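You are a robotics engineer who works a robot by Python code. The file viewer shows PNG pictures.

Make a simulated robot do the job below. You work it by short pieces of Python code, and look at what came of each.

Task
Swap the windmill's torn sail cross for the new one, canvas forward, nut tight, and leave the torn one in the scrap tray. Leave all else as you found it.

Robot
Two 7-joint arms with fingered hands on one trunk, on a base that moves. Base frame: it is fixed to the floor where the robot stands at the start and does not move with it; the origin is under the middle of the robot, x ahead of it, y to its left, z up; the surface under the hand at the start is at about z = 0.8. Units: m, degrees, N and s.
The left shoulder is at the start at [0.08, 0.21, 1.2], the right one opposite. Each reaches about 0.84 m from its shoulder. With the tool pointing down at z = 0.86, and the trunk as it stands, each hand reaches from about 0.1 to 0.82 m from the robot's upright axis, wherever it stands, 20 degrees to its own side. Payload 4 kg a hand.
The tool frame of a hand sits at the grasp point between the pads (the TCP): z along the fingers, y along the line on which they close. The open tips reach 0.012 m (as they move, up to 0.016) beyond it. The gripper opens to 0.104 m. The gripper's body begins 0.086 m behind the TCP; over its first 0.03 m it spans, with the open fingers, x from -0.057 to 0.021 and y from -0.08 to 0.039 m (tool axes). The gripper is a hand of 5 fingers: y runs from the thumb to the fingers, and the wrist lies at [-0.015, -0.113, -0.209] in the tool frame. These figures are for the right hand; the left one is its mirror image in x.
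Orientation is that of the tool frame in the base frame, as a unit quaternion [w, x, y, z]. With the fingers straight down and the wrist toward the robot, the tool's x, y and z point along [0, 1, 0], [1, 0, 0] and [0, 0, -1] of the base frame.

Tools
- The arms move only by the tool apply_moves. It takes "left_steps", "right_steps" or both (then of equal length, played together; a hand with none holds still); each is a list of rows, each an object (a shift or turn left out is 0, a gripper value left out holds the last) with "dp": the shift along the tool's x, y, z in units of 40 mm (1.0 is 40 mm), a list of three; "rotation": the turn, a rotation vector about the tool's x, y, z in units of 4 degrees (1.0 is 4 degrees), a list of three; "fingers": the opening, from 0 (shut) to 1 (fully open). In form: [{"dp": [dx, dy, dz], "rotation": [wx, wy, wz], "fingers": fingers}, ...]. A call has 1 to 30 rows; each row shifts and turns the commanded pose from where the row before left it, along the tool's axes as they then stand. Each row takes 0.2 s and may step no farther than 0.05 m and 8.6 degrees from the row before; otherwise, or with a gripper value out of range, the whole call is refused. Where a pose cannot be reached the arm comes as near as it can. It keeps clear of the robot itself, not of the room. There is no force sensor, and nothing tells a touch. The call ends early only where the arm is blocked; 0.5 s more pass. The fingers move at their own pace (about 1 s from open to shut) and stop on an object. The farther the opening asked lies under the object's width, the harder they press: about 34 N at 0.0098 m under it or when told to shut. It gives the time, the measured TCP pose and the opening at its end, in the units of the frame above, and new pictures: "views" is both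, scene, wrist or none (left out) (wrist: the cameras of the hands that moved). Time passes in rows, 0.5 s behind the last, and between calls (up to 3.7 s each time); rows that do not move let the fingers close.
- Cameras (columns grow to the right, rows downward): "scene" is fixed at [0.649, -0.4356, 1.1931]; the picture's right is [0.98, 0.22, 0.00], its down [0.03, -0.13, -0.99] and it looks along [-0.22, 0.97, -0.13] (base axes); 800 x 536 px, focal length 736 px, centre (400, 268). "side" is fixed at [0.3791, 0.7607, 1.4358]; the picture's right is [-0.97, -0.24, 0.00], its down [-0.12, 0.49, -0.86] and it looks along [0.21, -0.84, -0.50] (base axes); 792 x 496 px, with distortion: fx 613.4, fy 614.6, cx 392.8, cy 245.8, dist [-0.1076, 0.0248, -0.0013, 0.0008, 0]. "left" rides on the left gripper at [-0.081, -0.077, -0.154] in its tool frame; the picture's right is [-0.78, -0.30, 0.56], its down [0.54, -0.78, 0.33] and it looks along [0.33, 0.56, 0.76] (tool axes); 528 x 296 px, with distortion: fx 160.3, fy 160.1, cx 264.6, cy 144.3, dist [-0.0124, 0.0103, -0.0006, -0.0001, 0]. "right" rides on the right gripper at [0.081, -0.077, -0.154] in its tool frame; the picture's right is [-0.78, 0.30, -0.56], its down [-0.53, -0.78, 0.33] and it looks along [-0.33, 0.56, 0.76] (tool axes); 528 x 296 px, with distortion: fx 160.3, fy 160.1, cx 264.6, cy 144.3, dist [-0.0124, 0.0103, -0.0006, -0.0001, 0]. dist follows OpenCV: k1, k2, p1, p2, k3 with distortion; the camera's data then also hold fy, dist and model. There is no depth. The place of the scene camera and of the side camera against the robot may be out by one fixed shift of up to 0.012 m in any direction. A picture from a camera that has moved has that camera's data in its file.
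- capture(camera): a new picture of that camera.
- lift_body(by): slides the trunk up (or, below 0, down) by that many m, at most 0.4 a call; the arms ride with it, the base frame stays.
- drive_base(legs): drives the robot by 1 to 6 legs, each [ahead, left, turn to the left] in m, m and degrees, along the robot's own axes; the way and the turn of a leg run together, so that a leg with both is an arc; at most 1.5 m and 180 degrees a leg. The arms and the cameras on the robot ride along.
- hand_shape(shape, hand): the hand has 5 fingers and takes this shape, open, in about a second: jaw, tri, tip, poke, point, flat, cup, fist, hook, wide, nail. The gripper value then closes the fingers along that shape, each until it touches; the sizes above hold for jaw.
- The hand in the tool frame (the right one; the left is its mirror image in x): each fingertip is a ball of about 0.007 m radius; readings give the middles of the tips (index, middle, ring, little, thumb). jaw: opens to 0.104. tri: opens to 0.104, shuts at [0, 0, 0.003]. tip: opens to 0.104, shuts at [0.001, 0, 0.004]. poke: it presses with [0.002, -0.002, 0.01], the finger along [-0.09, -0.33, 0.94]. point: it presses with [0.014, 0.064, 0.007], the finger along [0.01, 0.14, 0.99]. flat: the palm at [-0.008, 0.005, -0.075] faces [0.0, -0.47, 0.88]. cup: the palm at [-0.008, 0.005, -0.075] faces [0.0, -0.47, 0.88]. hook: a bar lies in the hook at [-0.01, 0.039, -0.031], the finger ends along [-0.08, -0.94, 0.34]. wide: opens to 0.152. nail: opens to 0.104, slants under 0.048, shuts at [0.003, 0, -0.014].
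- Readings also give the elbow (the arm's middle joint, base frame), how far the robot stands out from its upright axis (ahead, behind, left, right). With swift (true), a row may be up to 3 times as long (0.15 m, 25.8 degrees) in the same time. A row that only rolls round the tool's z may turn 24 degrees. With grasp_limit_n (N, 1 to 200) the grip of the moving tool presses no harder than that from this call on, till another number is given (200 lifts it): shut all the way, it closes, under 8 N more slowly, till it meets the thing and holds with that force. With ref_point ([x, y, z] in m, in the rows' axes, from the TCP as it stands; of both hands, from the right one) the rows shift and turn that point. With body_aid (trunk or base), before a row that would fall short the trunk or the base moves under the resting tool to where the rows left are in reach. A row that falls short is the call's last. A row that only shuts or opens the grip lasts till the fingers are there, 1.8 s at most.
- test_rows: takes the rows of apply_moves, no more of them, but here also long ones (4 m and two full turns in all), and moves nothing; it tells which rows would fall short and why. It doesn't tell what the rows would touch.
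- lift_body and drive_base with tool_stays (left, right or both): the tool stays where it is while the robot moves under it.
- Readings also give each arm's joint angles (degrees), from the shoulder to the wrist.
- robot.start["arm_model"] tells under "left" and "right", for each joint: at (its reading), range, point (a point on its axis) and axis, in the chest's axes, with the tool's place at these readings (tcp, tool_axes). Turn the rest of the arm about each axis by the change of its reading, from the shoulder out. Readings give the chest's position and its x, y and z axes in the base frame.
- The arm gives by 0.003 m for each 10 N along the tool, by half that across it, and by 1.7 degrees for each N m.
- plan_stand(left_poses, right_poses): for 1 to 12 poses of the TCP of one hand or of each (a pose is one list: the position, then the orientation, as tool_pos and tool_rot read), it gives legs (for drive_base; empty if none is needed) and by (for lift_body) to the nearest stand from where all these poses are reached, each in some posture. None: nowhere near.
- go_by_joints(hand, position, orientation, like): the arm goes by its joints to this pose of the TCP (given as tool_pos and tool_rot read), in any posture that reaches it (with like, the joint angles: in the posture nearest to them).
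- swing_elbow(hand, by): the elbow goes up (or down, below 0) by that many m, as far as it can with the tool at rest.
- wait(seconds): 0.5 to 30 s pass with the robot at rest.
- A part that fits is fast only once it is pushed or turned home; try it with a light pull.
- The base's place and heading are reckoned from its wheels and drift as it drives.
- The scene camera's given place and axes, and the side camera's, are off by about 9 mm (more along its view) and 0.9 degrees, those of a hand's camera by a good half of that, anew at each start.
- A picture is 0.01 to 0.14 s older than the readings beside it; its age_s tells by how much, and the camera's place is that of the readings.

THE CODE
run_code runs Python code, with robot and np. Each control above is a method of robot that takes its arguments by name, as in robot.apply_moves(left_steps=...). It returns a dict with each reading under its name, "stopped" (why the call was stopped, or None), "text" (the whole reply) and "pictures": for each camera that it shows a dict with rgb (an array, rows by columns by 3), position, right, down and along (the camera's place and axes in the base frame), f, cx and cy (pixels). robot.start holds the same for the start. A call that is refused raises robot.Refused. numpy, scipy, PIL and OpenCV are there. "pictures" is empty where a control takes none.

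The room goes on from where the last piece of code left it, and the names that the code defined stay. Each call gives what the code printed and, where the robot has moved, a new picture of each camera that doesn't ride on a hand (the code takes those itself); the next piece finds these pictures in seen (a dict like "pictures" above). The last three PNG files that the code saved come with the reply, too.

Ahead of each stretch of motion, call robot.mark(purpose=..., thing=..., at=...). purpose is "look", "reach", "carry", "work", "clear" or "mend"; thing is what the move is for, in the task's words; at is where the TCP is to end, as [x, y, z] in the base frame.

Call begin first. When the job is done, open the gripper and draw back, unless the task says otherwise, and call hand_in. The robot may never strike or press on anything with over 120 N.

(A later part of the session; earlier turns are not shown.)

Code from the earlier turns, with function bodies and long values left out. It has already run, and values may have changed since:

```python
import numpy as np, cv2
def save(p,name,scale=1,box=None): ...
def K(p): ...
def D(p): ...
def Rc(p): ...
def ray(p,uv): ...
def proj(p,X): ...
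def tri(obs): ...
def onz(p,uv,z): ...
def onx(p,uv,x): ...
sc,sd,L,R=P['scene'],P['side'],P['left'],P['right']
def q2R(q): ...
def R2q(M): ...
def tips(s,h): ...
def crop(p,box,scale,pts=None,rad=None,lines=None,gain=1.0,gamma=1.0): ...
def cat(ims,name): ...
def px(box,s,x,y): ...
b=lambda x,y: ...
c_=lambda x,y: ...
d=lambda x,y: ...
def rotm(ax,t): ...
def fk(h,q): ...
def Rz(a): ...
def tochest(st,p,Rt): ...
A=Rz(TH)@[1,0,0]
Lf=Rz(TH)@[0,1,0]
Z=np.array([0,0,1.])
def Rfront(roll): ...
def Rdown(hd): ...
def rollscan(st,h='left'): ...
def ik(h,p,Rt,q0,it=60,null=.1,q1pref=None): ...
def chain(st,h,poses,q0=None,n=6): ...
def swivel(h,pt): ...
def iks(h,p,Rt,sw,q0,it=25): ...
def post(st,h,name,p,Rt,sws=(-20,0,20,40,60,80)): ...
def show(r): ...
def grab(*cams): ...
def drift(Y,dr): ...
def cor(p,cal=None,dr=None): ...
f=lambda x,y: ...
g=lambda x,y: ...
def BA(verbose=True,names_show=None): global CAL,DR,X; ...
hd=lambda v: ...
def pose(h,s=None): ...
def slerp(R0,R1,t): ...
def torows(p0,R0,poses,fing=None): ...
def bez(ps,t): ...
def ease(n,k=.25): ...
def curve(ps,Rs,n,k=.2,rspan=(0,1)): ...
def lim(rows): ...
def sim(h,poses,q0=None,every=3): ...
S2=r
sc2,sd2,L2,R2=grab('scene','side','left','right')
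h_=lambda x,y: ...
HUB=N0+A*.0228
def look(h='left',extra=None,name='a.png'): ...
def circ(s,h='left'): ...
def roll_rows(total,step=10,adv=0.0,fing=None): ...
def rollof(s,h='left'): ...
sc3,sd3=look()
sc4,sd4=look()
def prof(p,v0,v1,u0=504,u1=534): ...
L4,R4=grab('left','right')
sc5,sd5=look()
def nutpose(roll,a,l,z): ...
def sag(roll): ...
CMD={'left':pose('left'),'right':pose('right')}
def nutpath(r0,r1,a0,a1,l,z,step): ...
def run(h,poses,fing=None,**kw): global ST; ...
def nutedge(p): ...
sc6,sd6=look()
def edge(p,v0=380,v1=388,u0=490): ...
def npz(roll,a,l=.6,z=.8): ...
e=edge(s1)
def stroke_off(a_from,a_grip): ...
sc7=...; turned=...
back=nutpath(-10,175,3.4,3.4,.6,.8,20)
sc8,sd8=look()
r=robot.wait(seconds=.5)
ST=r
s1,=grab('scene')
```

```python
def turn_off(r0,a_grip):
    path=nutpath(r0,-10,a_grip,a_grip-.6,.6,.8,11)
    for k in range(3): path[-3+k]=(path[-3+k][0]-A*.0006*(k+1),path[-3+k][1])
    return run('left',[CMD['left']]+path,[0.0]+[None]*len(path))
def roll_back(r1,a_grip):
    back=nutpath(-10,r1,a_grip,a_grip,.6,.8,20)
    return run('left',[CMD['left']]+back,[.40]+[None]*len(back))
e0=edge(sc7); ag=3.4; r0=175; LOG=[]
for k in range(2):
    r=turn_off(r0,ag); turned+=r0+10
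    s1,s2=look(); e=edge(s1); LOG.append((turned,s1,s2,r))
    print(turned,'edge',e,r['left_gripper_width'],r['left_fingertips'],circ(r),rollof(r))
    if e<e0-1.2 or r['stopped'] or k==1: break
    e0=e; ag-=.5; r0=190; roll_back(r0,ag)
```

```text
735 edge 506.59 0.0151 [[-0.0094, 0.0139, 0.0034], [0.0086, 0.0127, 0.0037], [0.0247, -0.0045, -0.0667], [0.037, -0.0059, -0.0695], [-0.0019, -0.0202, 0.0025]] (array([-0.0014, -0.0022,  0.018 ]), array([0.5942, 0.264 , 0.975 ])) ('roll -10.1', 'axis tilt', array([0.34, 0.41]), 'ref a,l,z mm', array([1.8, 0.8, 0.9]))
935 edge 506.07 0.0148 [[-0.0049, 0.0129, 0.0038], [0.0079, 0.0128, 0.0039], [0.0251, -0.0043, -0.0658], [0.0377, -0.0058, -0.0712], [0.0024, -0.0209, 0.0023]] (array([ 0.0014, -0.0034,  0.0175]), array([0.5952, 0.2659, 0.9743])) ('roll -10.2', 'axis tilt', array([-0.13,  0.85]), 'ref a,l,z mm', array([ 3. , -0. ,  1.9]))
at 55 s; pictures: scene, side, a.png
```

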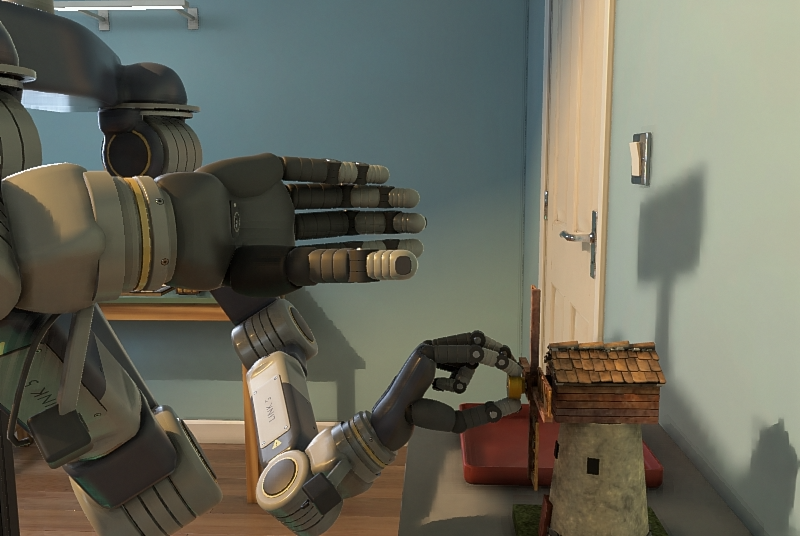

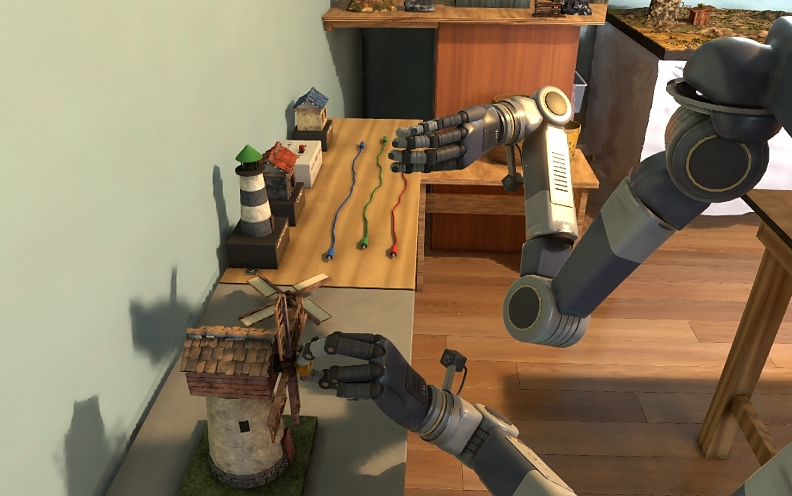

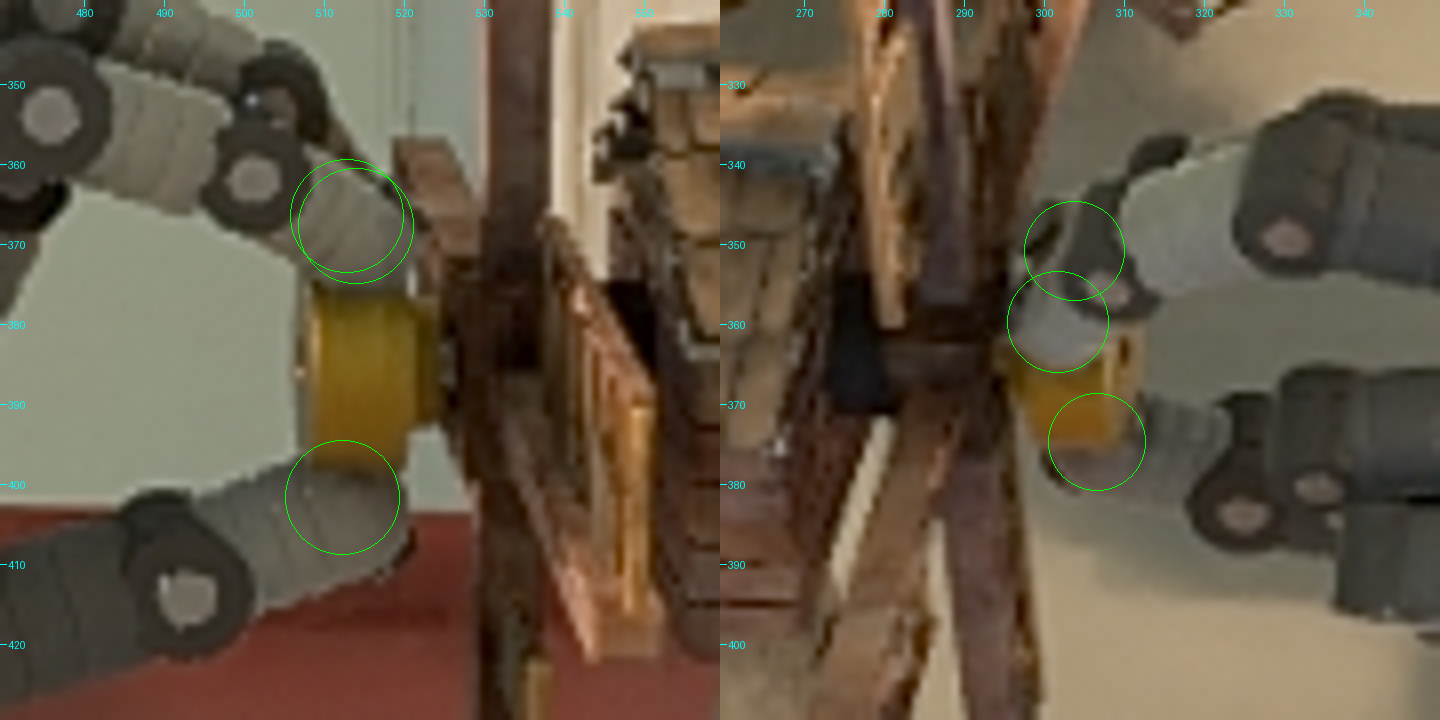

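```python
def strokes(n):
    global e0,ag,turned,r
    for k in range(n):
        e0=edge(LOG[-1][1]); ag-=.56; r=roll_back(190,ag)
        if r['stopped']: break
        r=turn_off(190,ag); turned+=200
        s1,s2=look(); e=edge(s1); LOG.append((turned,s1,s2,r))
        print(turned,'edge',e,r['left_gripper_width'],circ(r),rollof(r))
        if e<e0-1.2 or e>e0-.1 or r['stopped']: break
strokes(3)
L5,=grab('left'); cat([crop(L4,(235,145,295,205),10,gamma=.7),crop(L5,(235,145,295,205),10,gamma=.7)],'c.png')
```

```text
1135 edge 505.52 0.0129 (array([-0.0004, -0.003 ,  0.0175]), array([0.597 , 0.2637, 0.9753])) ('roll -10.4', 'axis tilt', array([-0.03,  0.7 ]), 'ref a,l,z mm', array([ 3.7, -0.9,  2.1]))
1335 edge 504.85 0.015 (array([-0.0015, -0.0018,  0.0176]), array([0.5944, 0.2656, 0.9754])) ('roll -10.4', 'axis tilt', array([0.01, 0.42]), 'ref a,l,z mm', array([2.2, 2.4, 0.8]))
1535 edge 503.49 0.017 (array([ 0.0017, -0.002 ,  0.0175]), array([0.5942, 0.2662, 0.9745])) ('roll -10.6', 'axis tilt', array([-0.3 ,  0.25]), 'ref a,l,z mm', array([ 2.4, -0.1,  0.8]))
at 84 s; pictures: scene, side, a.png, c.png
```

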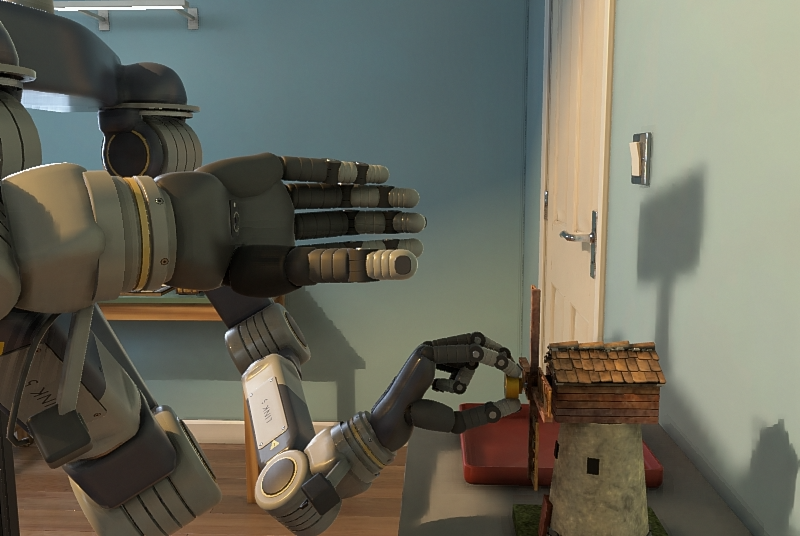

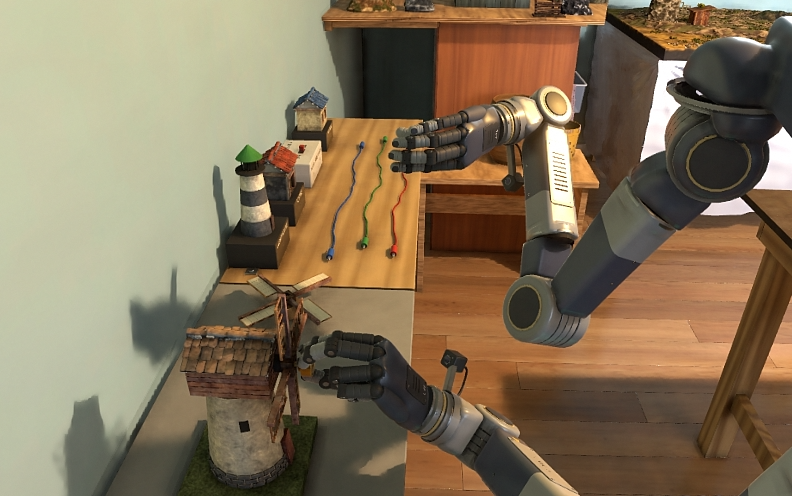

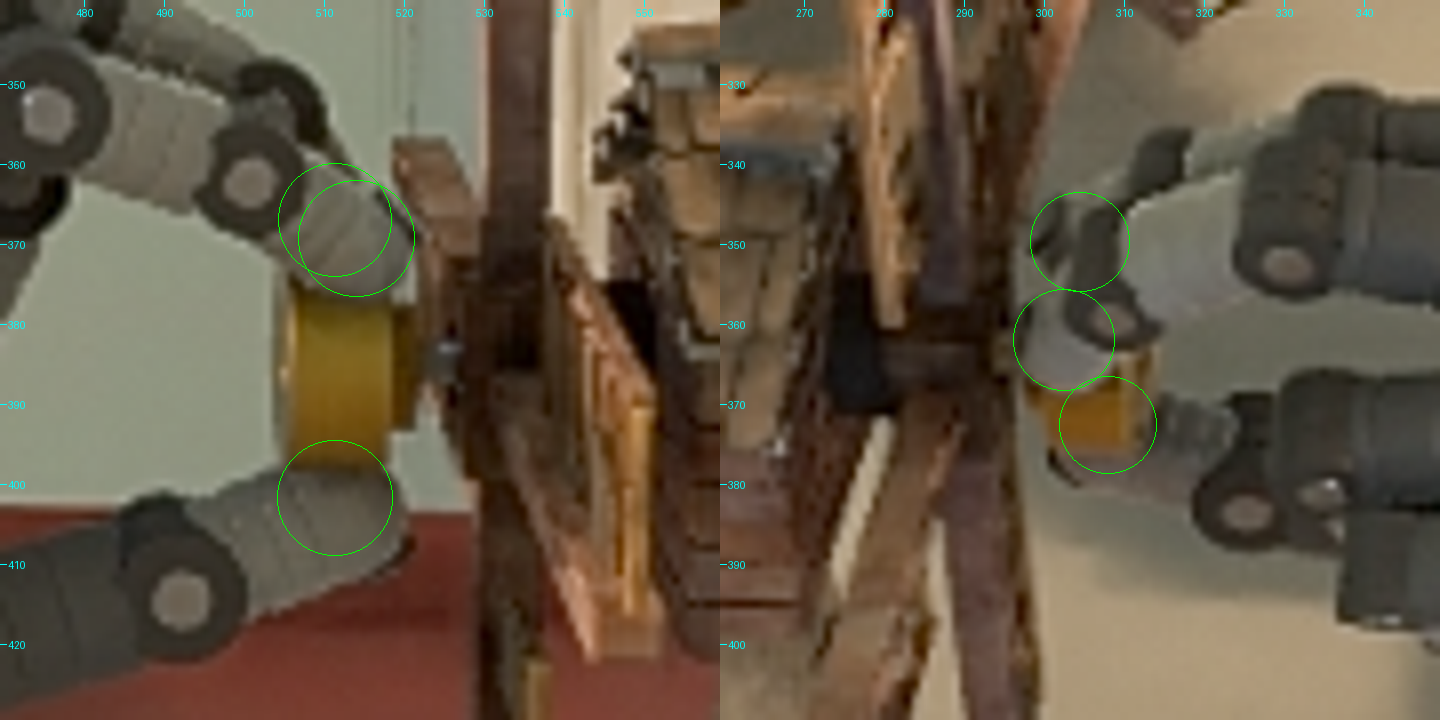

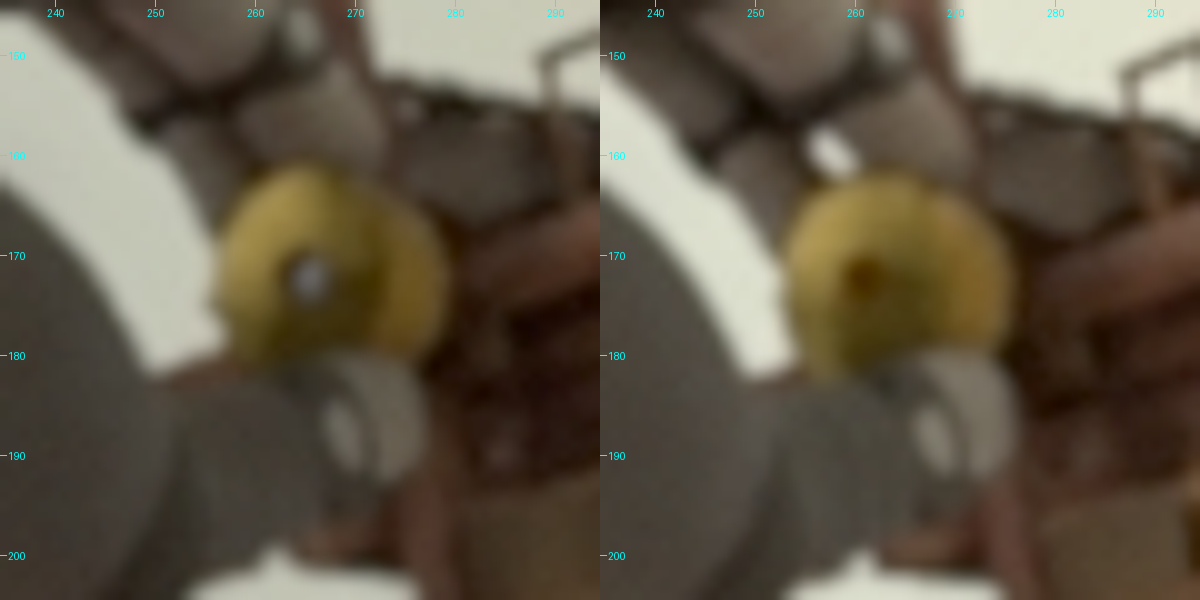

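```python
NUT_OFF=(LOG[-1][1],LOG[-1][2],L5,ST)
robot.mark(purpose='carry',thing='nut',at=[float(v) for v in pose('left')[0]-A*.05])
p,Rr=CMD['left']
r=run('left',[(p-A*.002,Rr),(p-A*.004,Rr)]); s1,s2=look(); print(edge(s1),rollof(r),r['left_fingertips'])
```

```text
499.56 ('roll -10.3', 'axis tilt', array([-0.26,  0.1 ]), 'ref a,l,z mm', array([-2.4, -0.3,  0.5])) [[-0.0077, 0.0128, 0.004], [0.0103, 0.0133, 0.0031], [0.0251, -0.005, -0.065], [0.0364, -0.0043, -0.0705], [-0.0004, -0.0194, 0.0019]]
at 85 s; pictures: scene, side, a.png
```

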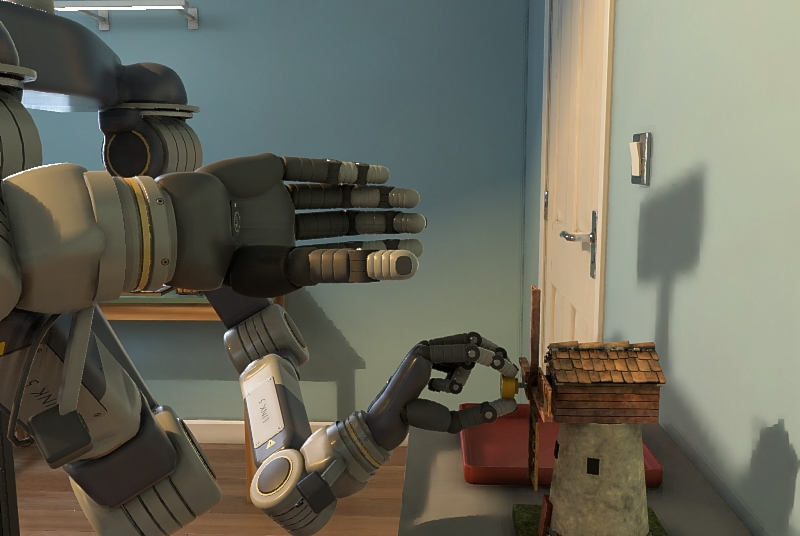

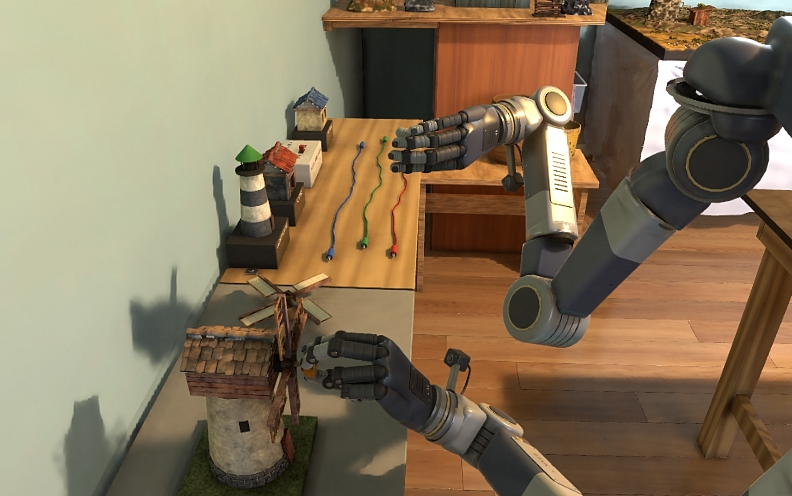

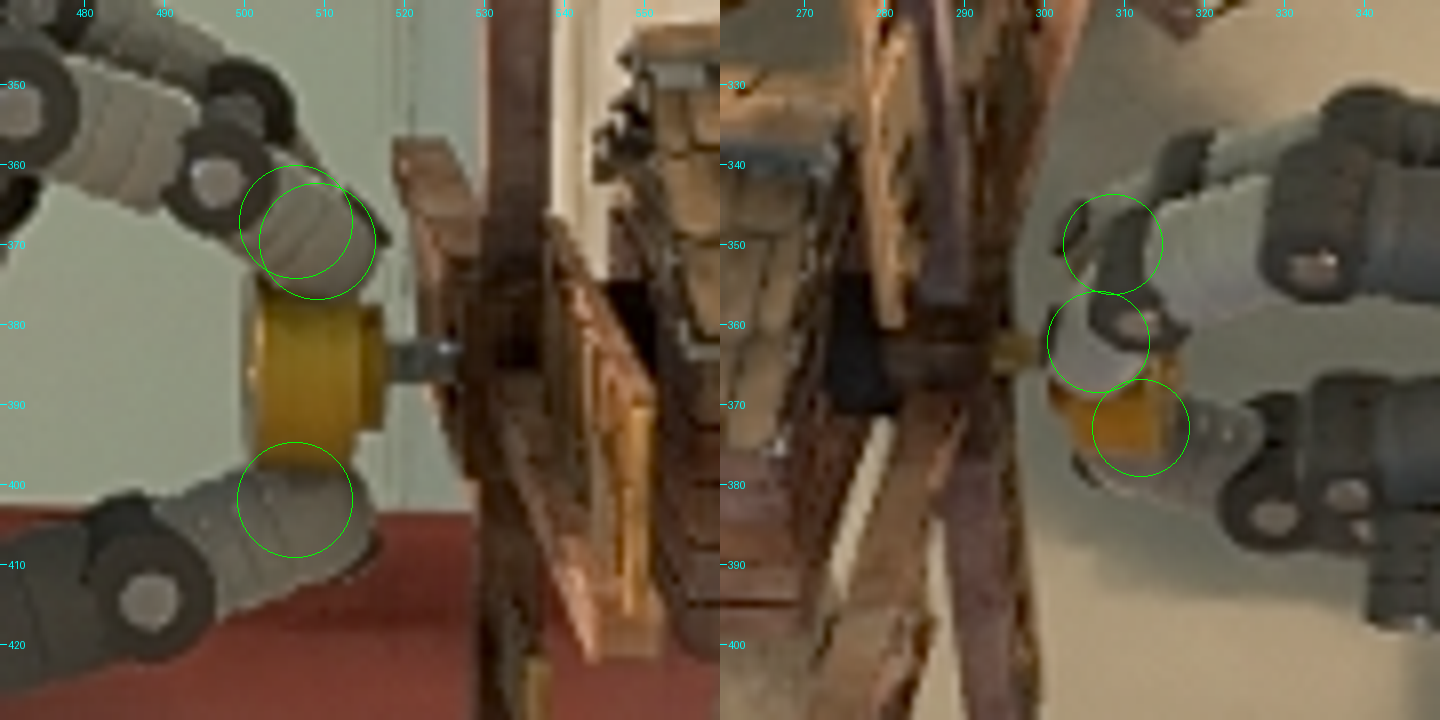

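```python
NUT_SLIDE=(s1,s2,ST)
print(ST['left_joint angles'],ST['left_elbow'])
CMD['left']=npz(-10,-2.0,.4,.9)
print(CMD['left'][0].round(4),ST['left_tool_pos'])
pl,Rl=pose('left'); Rl=Rfront(-10)
for LP,yaw,ro in (([.38,.64,1.0],0,-10),([.38,.66,1.02],20,10),([.36,.68,1.05],25,30)):
    Rp=Rz(yaw)@Rfront(ro)
    PL=curve([pl-A*.03,pl-A*.14,[.42,.45,.99],LP],[Rl,Rp],16); print(LP,yaw,ro); sim('left',PL,every=4)
    print(robot.test_rows(left_steps=torows(pl,Rl,[(pl-A*.03,Rl)]+PL))['text'][:200])
pr,Rr=pose('right'); GT=HUB+Z*.068+Lf*.012
PR=curve([pr,[.53,.15,1.10],GT-A*.05],[Rr,Rfront(-90)],12); sim('right',PR+[(GT,Rfront(-90))])
```

```text
[-14.4, 31.7, -69.9, 56.7, -96.9, -91.3, 125.1] [0.2434, 0.4789, 0.9403]
[0.5873 0.2627 0.9764] [0.5868, 0.2634, 0.9765]
[0.38, 0.64, 1.0] 0 -10
   left 3 [0.5  0.27 0.98] [  -1.   17.  -78.   72. -110.  -91.  118.] e 0.0 elb [0.17 0.5  0.91] wr [0.3  0.23 0.86]
   left 7 [0.44 0.37 0.98] [  52.   27. -136.   92. -106.  -99.  117.] e 0.0 elb [0.15 0.61 0.94] wr [0.24 0.33 0.87]
   left 11 [0.4  0.53 0.99] [  84.   52. -147.  104. -106. -100.  137.] e 0.0754 elb [0.06 0.71 1.03] wr [0.23 0.5  0.9 ]
   left 15 [0.38 0.64 1.  ] [ 107.   60. -147.  101. -115.  -84.  163.] e 0.0213 elb [-0.04  0.7   1.06] wr [0.19 0.61 0.89]
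every row is in reach
left fingertips at the last pose, as now bent (base frame): [[0.385, 0.636, 1.01], [0.381, 0.653, 1.007], [0.312, 0.652, 0.986], [0.304, 0.663, 0.984], [0.382, 0.637, 0.977]]
[0.38, 0.66, 1.02] 20 10
   left 3 [0.5  0.27 0.98] [  -4.   18.  -76.   72. -108.  -93.  112.] e 0.0 elb [0.18 0.5  0.91] wr [0.3  0.22 0.87]
   left 7 [0.44 0.37 0.99] [  50.   25. -133.   92. -106.  -99.  102.] e 0.0 elb [0.15 0.6  0.93] wr [0.24 0.32 0.88]
   left 11 [0.4  0.54 1.  ] [  79.   52. -147.  107. -102. -104.  110.] e 0.0614 elb [0.08 0.71 1.03] wr [0.23 0.48 0.91]
   left 15 [0.38 0.66 1.02] [ 107.   61. -147.  107. -109.  -85.  130.] e 0.0166 elb [-0.04  0.7   1.07] wr [0.19 0.59 0.92]
every row is in reach
left fingertips at the last pose, as now bent (base frame): [[0.388, 0.655, 1.028], [0.379, 0.669, 1.031], [0.311, 0.65, 1.015], [0.3, 0.657, 1.017], [0.38, 0.664, 0.997]]
[0.36, 0.68, 1.05] 25 30
   left 3 [0.5  0.27 0.98] [  -2.   17.  -77.   74. -109.  -90.  108.] e 0.0 elb [0.17 0.5  0.91] wr [0.29 0.23 0.87]
   left 7 [0.44 0.38 0.99] [  52.   28. -137.   97. -104.  -97.   90.] e 0.0 elb [0.15 0.61 0.94] wr [0.23 0.33 0.89]
   left 11 [0.39 0.55 1.02] [  87.   58. -147.  115. -105.  -95.   96.] e 0.0896 elb [0.05 0.73 1.06] wr [0.22 0.51 0.95]
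   left 15 [0.36 0.68 1.05] [ 107.   77. -147.  115. -107.  -81.  117.] e 0.0235 elb [-0.05  0.72  1.15] wr [0.16 0.62 0.97]
every row is in reach
left fingertips at the last pose, as now bent (base frame): [[0.37, 0.673, 1.053], [0.361, 0.685, 1.062], [0.293, 0.663, 1.054], [0.282, 0.668, 1.06], [0.356, 0.69, 1.029]]
   right 2 [0.54 0.05 1.12] [   7.   20.   47.  123.   79. -100. -134.] e 0.0 elb [0.25 0.07 0.91] wr [ 0.36 -0.1   1.14]
   right 5 [0.54 0.14 1.1 ] [  -6.    2.   35.  129.   73.  -72. -136.] e 0.0 elb [0.16 0.06 0.9 ] wr [ 0.36 -0.01  1.11]
   right 8 [0.55 0.22 1.06] [ -26.   -5.   29.  126.   59.  -49. -135.] e 0.0 elb [0.13 0.04 0.9 ] wr [0.37 0.07 1.08]
   right 11 [0.56 0.27 1.04] [ -40.   -3.   31.  120.   50.  -38. -131.] e 0.0 elb [0.14 0.03 0.9 ] wr [0.38 0.12 1.06]
   right 12 [0.61 0.28 1.04] [ -33.    8.   28.  111.   52.  -43. -137.] e 0.0 elb [0.18 0.08 0.9 ] wr [0.43 0.13 1.06]
at 85 s; pictures: scene, side
```

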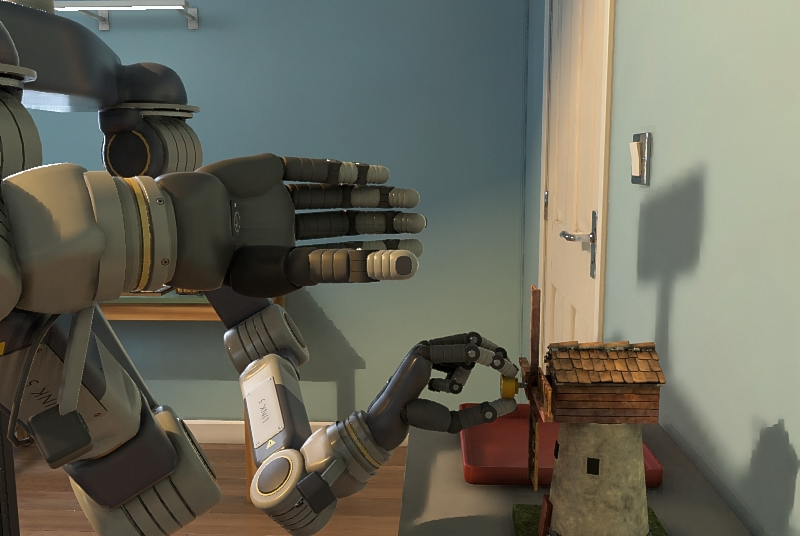

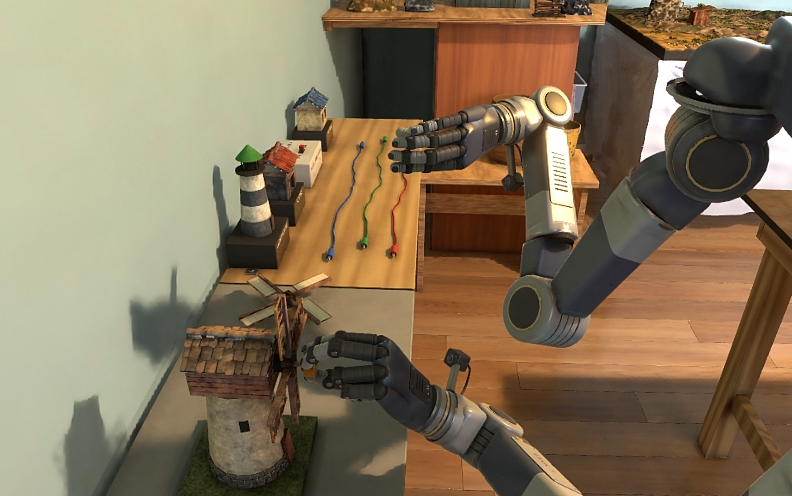

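```python
p,Rr=CMD['left']
r=run('left',[(p-A*d,Rr) for d in (.004,.010,.017,.022)]); show(r); print(rollof(r),r['left_fingertips'])
scN,sdN,LN,RN=grab('scene','side','left','right'); SN=r
cat([crop(scN,(465,355,555,415),9,gamma=.7),crop(sdN,(270,335,350,395),9,gamma=.7)],'a.png')
cat([crop(LN,(235,135,315,205),10,gamma=.7),crop(RN,(195,10,255,70),11,gamma=.7)],'b.png')
```

```text
stopped None t 85.9 base [0.0517, 0.2476, 10.3] chest [0.0518, 0.2486, 1.1998]
  left [0.5651, 0.2603, 0.9766] [0.502, 0.404, 0.58, 0.499] w 0.0158 tri q [-13.4, 29.2, -71.2, 60.3, -98.6, -92.5, 122.6] elb [0.2351, 0.4806, 0.9352]
  right [0.5494, -0.0107, 1.1399] [0.703, -0.06, 0.706, 0.063] w 0.1039 jaw q [17.1, 34.2, 51.0, 114.0, 78.9, -115.2, -132.9] elb [0.3239, 0.0559, 0.944]
('roll -10.3', 'axis tilt', array([-0.03,  0.08]), 'ref a,l,z mm', array([-24.3,   0.4,   0.6])) [[-0.0098, 0.0112, 0.0024], [0.0115, 0.0134, 0.0032], [0.0251, -0.005, -0.065], [0.0364, -0.0043, -0.0705], [0.0035, -0.0188, 0.0022]]
at 86 s; pictures: scene, side, a.png, b.png
```

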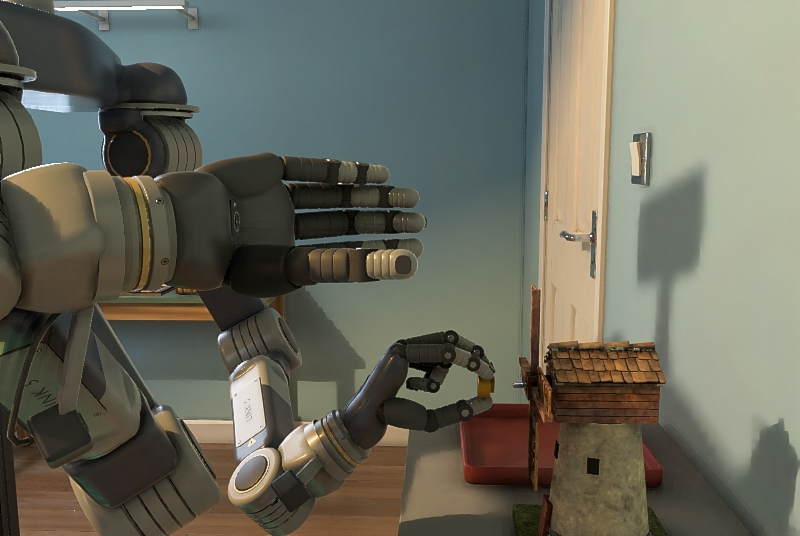

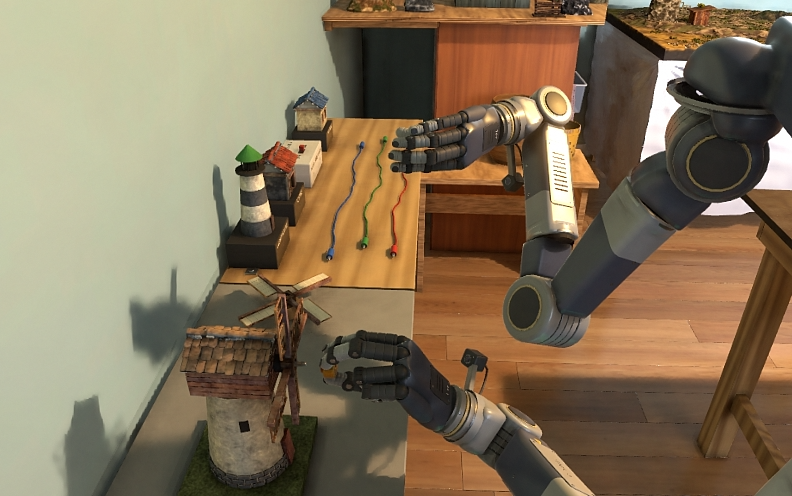

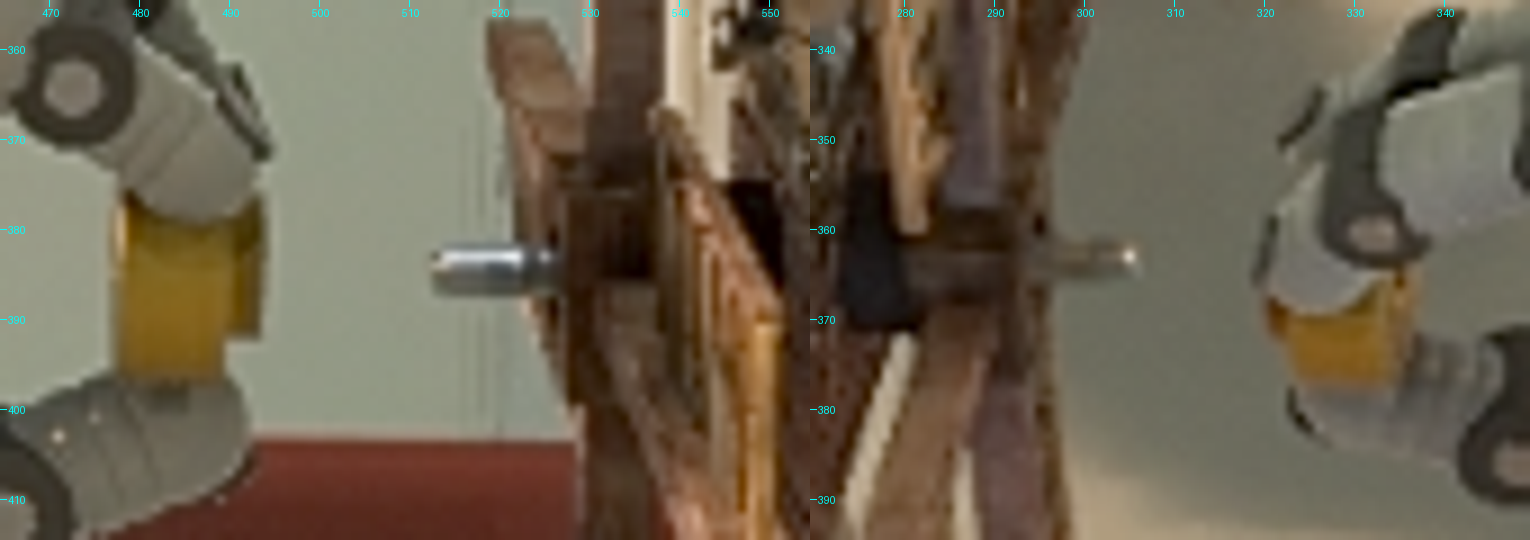

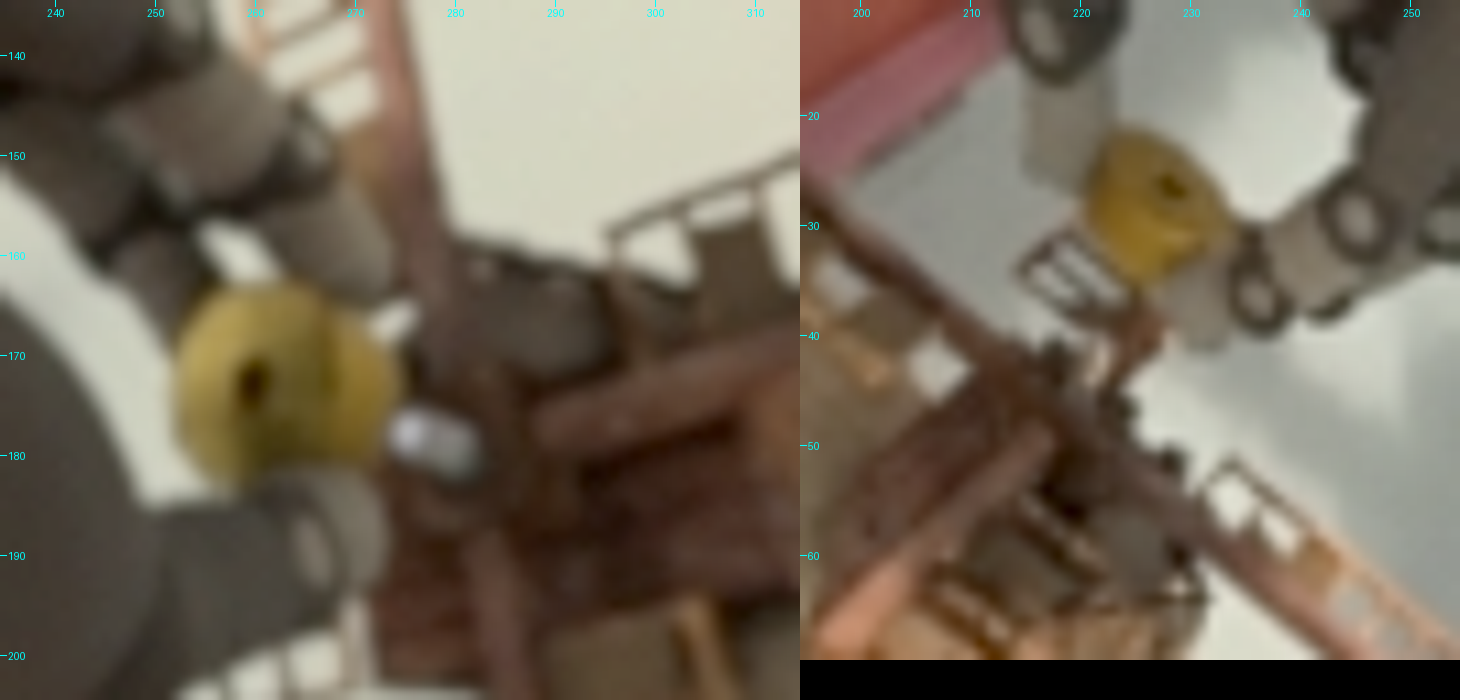

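```python
NUTPOSE=CMD['left']
pl,Rl=CMD['left']; SH=np.array([.094,.47,0])
def swing(p,Rr,ang): return SH+Rz(ang)@(p-SH),Rz(ang)@Rr
n=22; PL=[]
for t in ease(n,.2):
    u=min(1,t/.3); u=u*(2-u); v=np.clip((t-.1)/.9,0,1)
    PL.append(swing(pl-A*.05*u+Z*.05*v,Rl,88*v**1.15))
LPATH=PL
GT=HUB+Z*.060+Lf*.0125-A*.003; RG=Rfront(-90)
pr,Rr=pose('right')
PR=[(pr,Rr)]*8+curve([pr,[.52,.12,1.10],GT-A*.09,GT-A*.035],[Rr,RG],14)
rl=torows(pl,Rl,PL); rr=torows(pr,Rr,PR,[None]*8+[.55]*14); print(lim(rl),lim(rr))
sim('left',PL,every=3)
print(robot.test_rows(left_steps=rl,right_steps=rr)['text'][:300])
```

```text
(np.float64(0.0507), np.float64(6.09)) (np.float64(0.0358), np.float64(0.03))
   left 2 [0.55 0.26 0.98] [ -13.   27.  -71.   63. -101.  -93.  121.] e 0.0 elb [0.22 0.48 0.93] wr [0.34 0.21 0.86]
   left 5 [0.55 0.32 0.98] [  -4.   22.  -70.   68. -105.  -93.  117.] e 0.0 elb [0.2  0.5  0.92] wr [0.35 0.25 0.87]
   left 8 [0.57 0.44 0.99] [  10.   21.  -66.   70. -108.  -90.  116.] e 0.0 elb [0.18 0.52 0.92] wr [0.4  0.32 0.88]
   left 11 [0.56 0.57 1.  ] [  24.   19.  -62.   71. -110.  -88.  115.] e 0.0 elb [0.16 0.53 0.91] wr [0.43 0.41 0.89]
   left 14 [0.51 0.71 1.01] [  39.   18.  -56.   73. -112.  -85.  114.] e 0.0 elb [0.13 0.54 0.91] wr [0.43 0.51 0.9 ]
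   left 17 [0.41 0.82 1.02] [  53.   16.  -50.   75. -115.  -83.  113.] e 0.0 elb [0.11 0.54 0.91] wr [0.4  0.62 0.91]
   left 20 [0.34 0.88 1.03] [  61.   16.  -46.   76. -116.  -81.  113.] e 0.0 elb [0.1  0.54 0.91] wr [0.37 0.67 0.91]
   left 21 [0.33 0.88 1.03] [  62.   16.  -45.   76. -116.  -81.  113.] e 0.0 elb [0.1  0.54 0.91] wr [0.36 0.68 0.91]
every row is in reach
left fingertips at the last pose, as now bent (base frame): [[0.334, 0.89, 1.033], [0.314, 0.887, 1.032], [0.313, 0.818, 1.012], [0.302, 0.81, 1.01], [0.326, 0.887, 1.001]]
right fingertips at the last pose, as now bent (base frame): [[0.568, 0.331, 1.028], [0.568, 0.332, 1.045
at 86 s; pictures: scene, side
```

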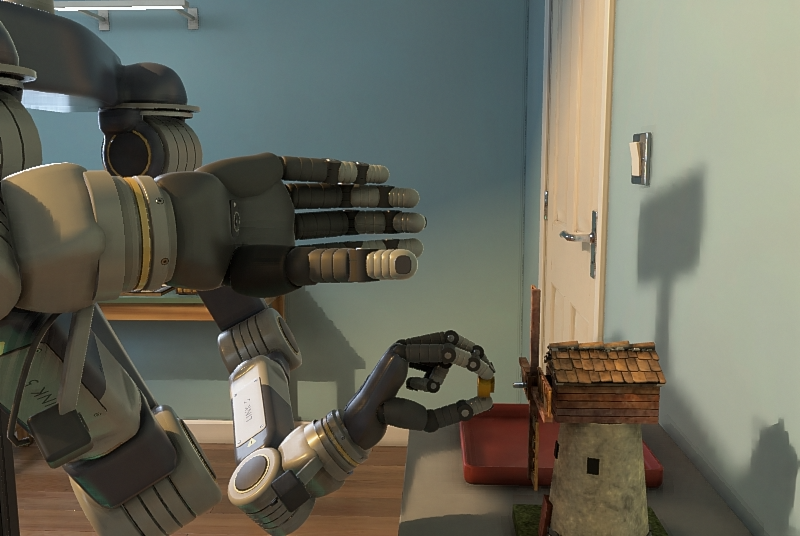

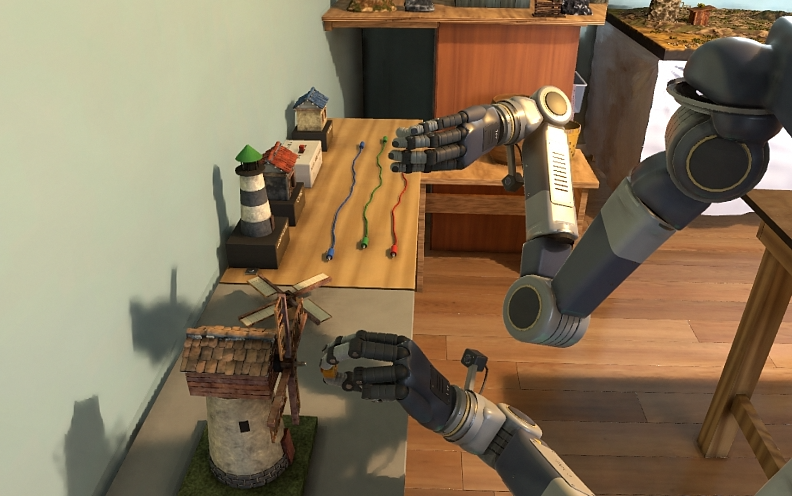

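```python
robot.mark(purpose='reach',thing='torn sail cross',at=[float(v) for v in GT])
r=robot.hand_shape(shape='tri',hand='right'); ST=r
n=23; PL=[]
for t in ease(n,.2):
    u=min(1,t/.3); u=u*(2-u); v=np.clip((t-.1)/.9,0,1)
    PL.append(swing(pl-A*.07*u+Z*.05*v,Rl,88*v**1.15))
LPATH=PL
pr=(np.array(r['right_tool_pos'])+np.array(SN['right_tool_pos'])+np.array(S2['right_tool_pos']))/3; Rr=pose('right')[1]
PR=[(pr,Rr)]*9+curve([pr,[.52,.12,1.10],GT-A*.09,GT-A*.035],[Rr,RG],14)
rl=torows(pl,Rl,PL); rr=torows(pr,Rr,PR,[None]*9+[.55]*14); print(lim(rl),lim(rr))
r=robot.apply_moves(left_steps=rl,right_steps=rr,grasp_limit_n=12); ST=r; CMD['left']=PL[-1]; CMD['right']=PR[-1]; show(r)
print(r['left_fingertips'],r['right_fingertips'],PR[-1][0])
sc9,sd9,L9,R9=grab('scene','side','left','right'); S9=r
Tt=tips(r,'right')[[0,1,4]]
cat([crop(cor(sc9),(460,275,560,400),7,Tt,.007,gamma=.75),crop(cor(sd9),(260,275,360,400),7,Tt,.007,gamma=.75)],'a.png')
cat([crop(cor(R9),(150,90,330,270),5,np.vstack([Tt,[X[k] for k in('top','rtip','ltip','btip','rlat','blat','llat')]]),gamma=.75),crop(L9,(235,135,295,205),10,gamma=.7)],'b.png')
```

```text
(np.float64(0.047), np.float64(5.84)) (np.float64(0.0359), np.float64(0.03))
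stopped None t 92.5 base [0.0517, 0.2476, 10.3] chest [0.0517, 0.2512, 1.1995]
  left [0.3313, 0.8653, 1.0192] [0.014, -0.112, 0.699, 0.706] w 0.0188 tri q [62.8, 13.4, -48.4, 77.8, -116.8, -83.6, 111.6] elb [0.0939, 0.5284, 0.9072]
  right [0.575, 0.2725, 1.0331] [0.706, -0.062, 0.703, 0.064] w 0.0566 tri q [-22.0, -2.3, 15.5, 117.8, 54.3, -38.4, -136.5] elb [0.1364, 0.0428, 0.9009]
[[-0.008, 0.0124, 0.0031], [0.0086, 0.0131, 0.0025], [0.0251, -0.005, -0.065], [0.0364, -0.0043, -0.0705], [0.0015, -0.0205, 0.0033]] [[0.0088, 0.0361, 0.0034], [-0.0097, 0.0354, 0.0028], [-0.0249, -0.0068, -0.0548], [-0.0363, -0.0077, -0.0617], [0.0005, -0.0367, 0.0034]] [0.57503597 0.27363995 1.03413217]
at 92 s; pictures: scene, side, a.png, b.png
```

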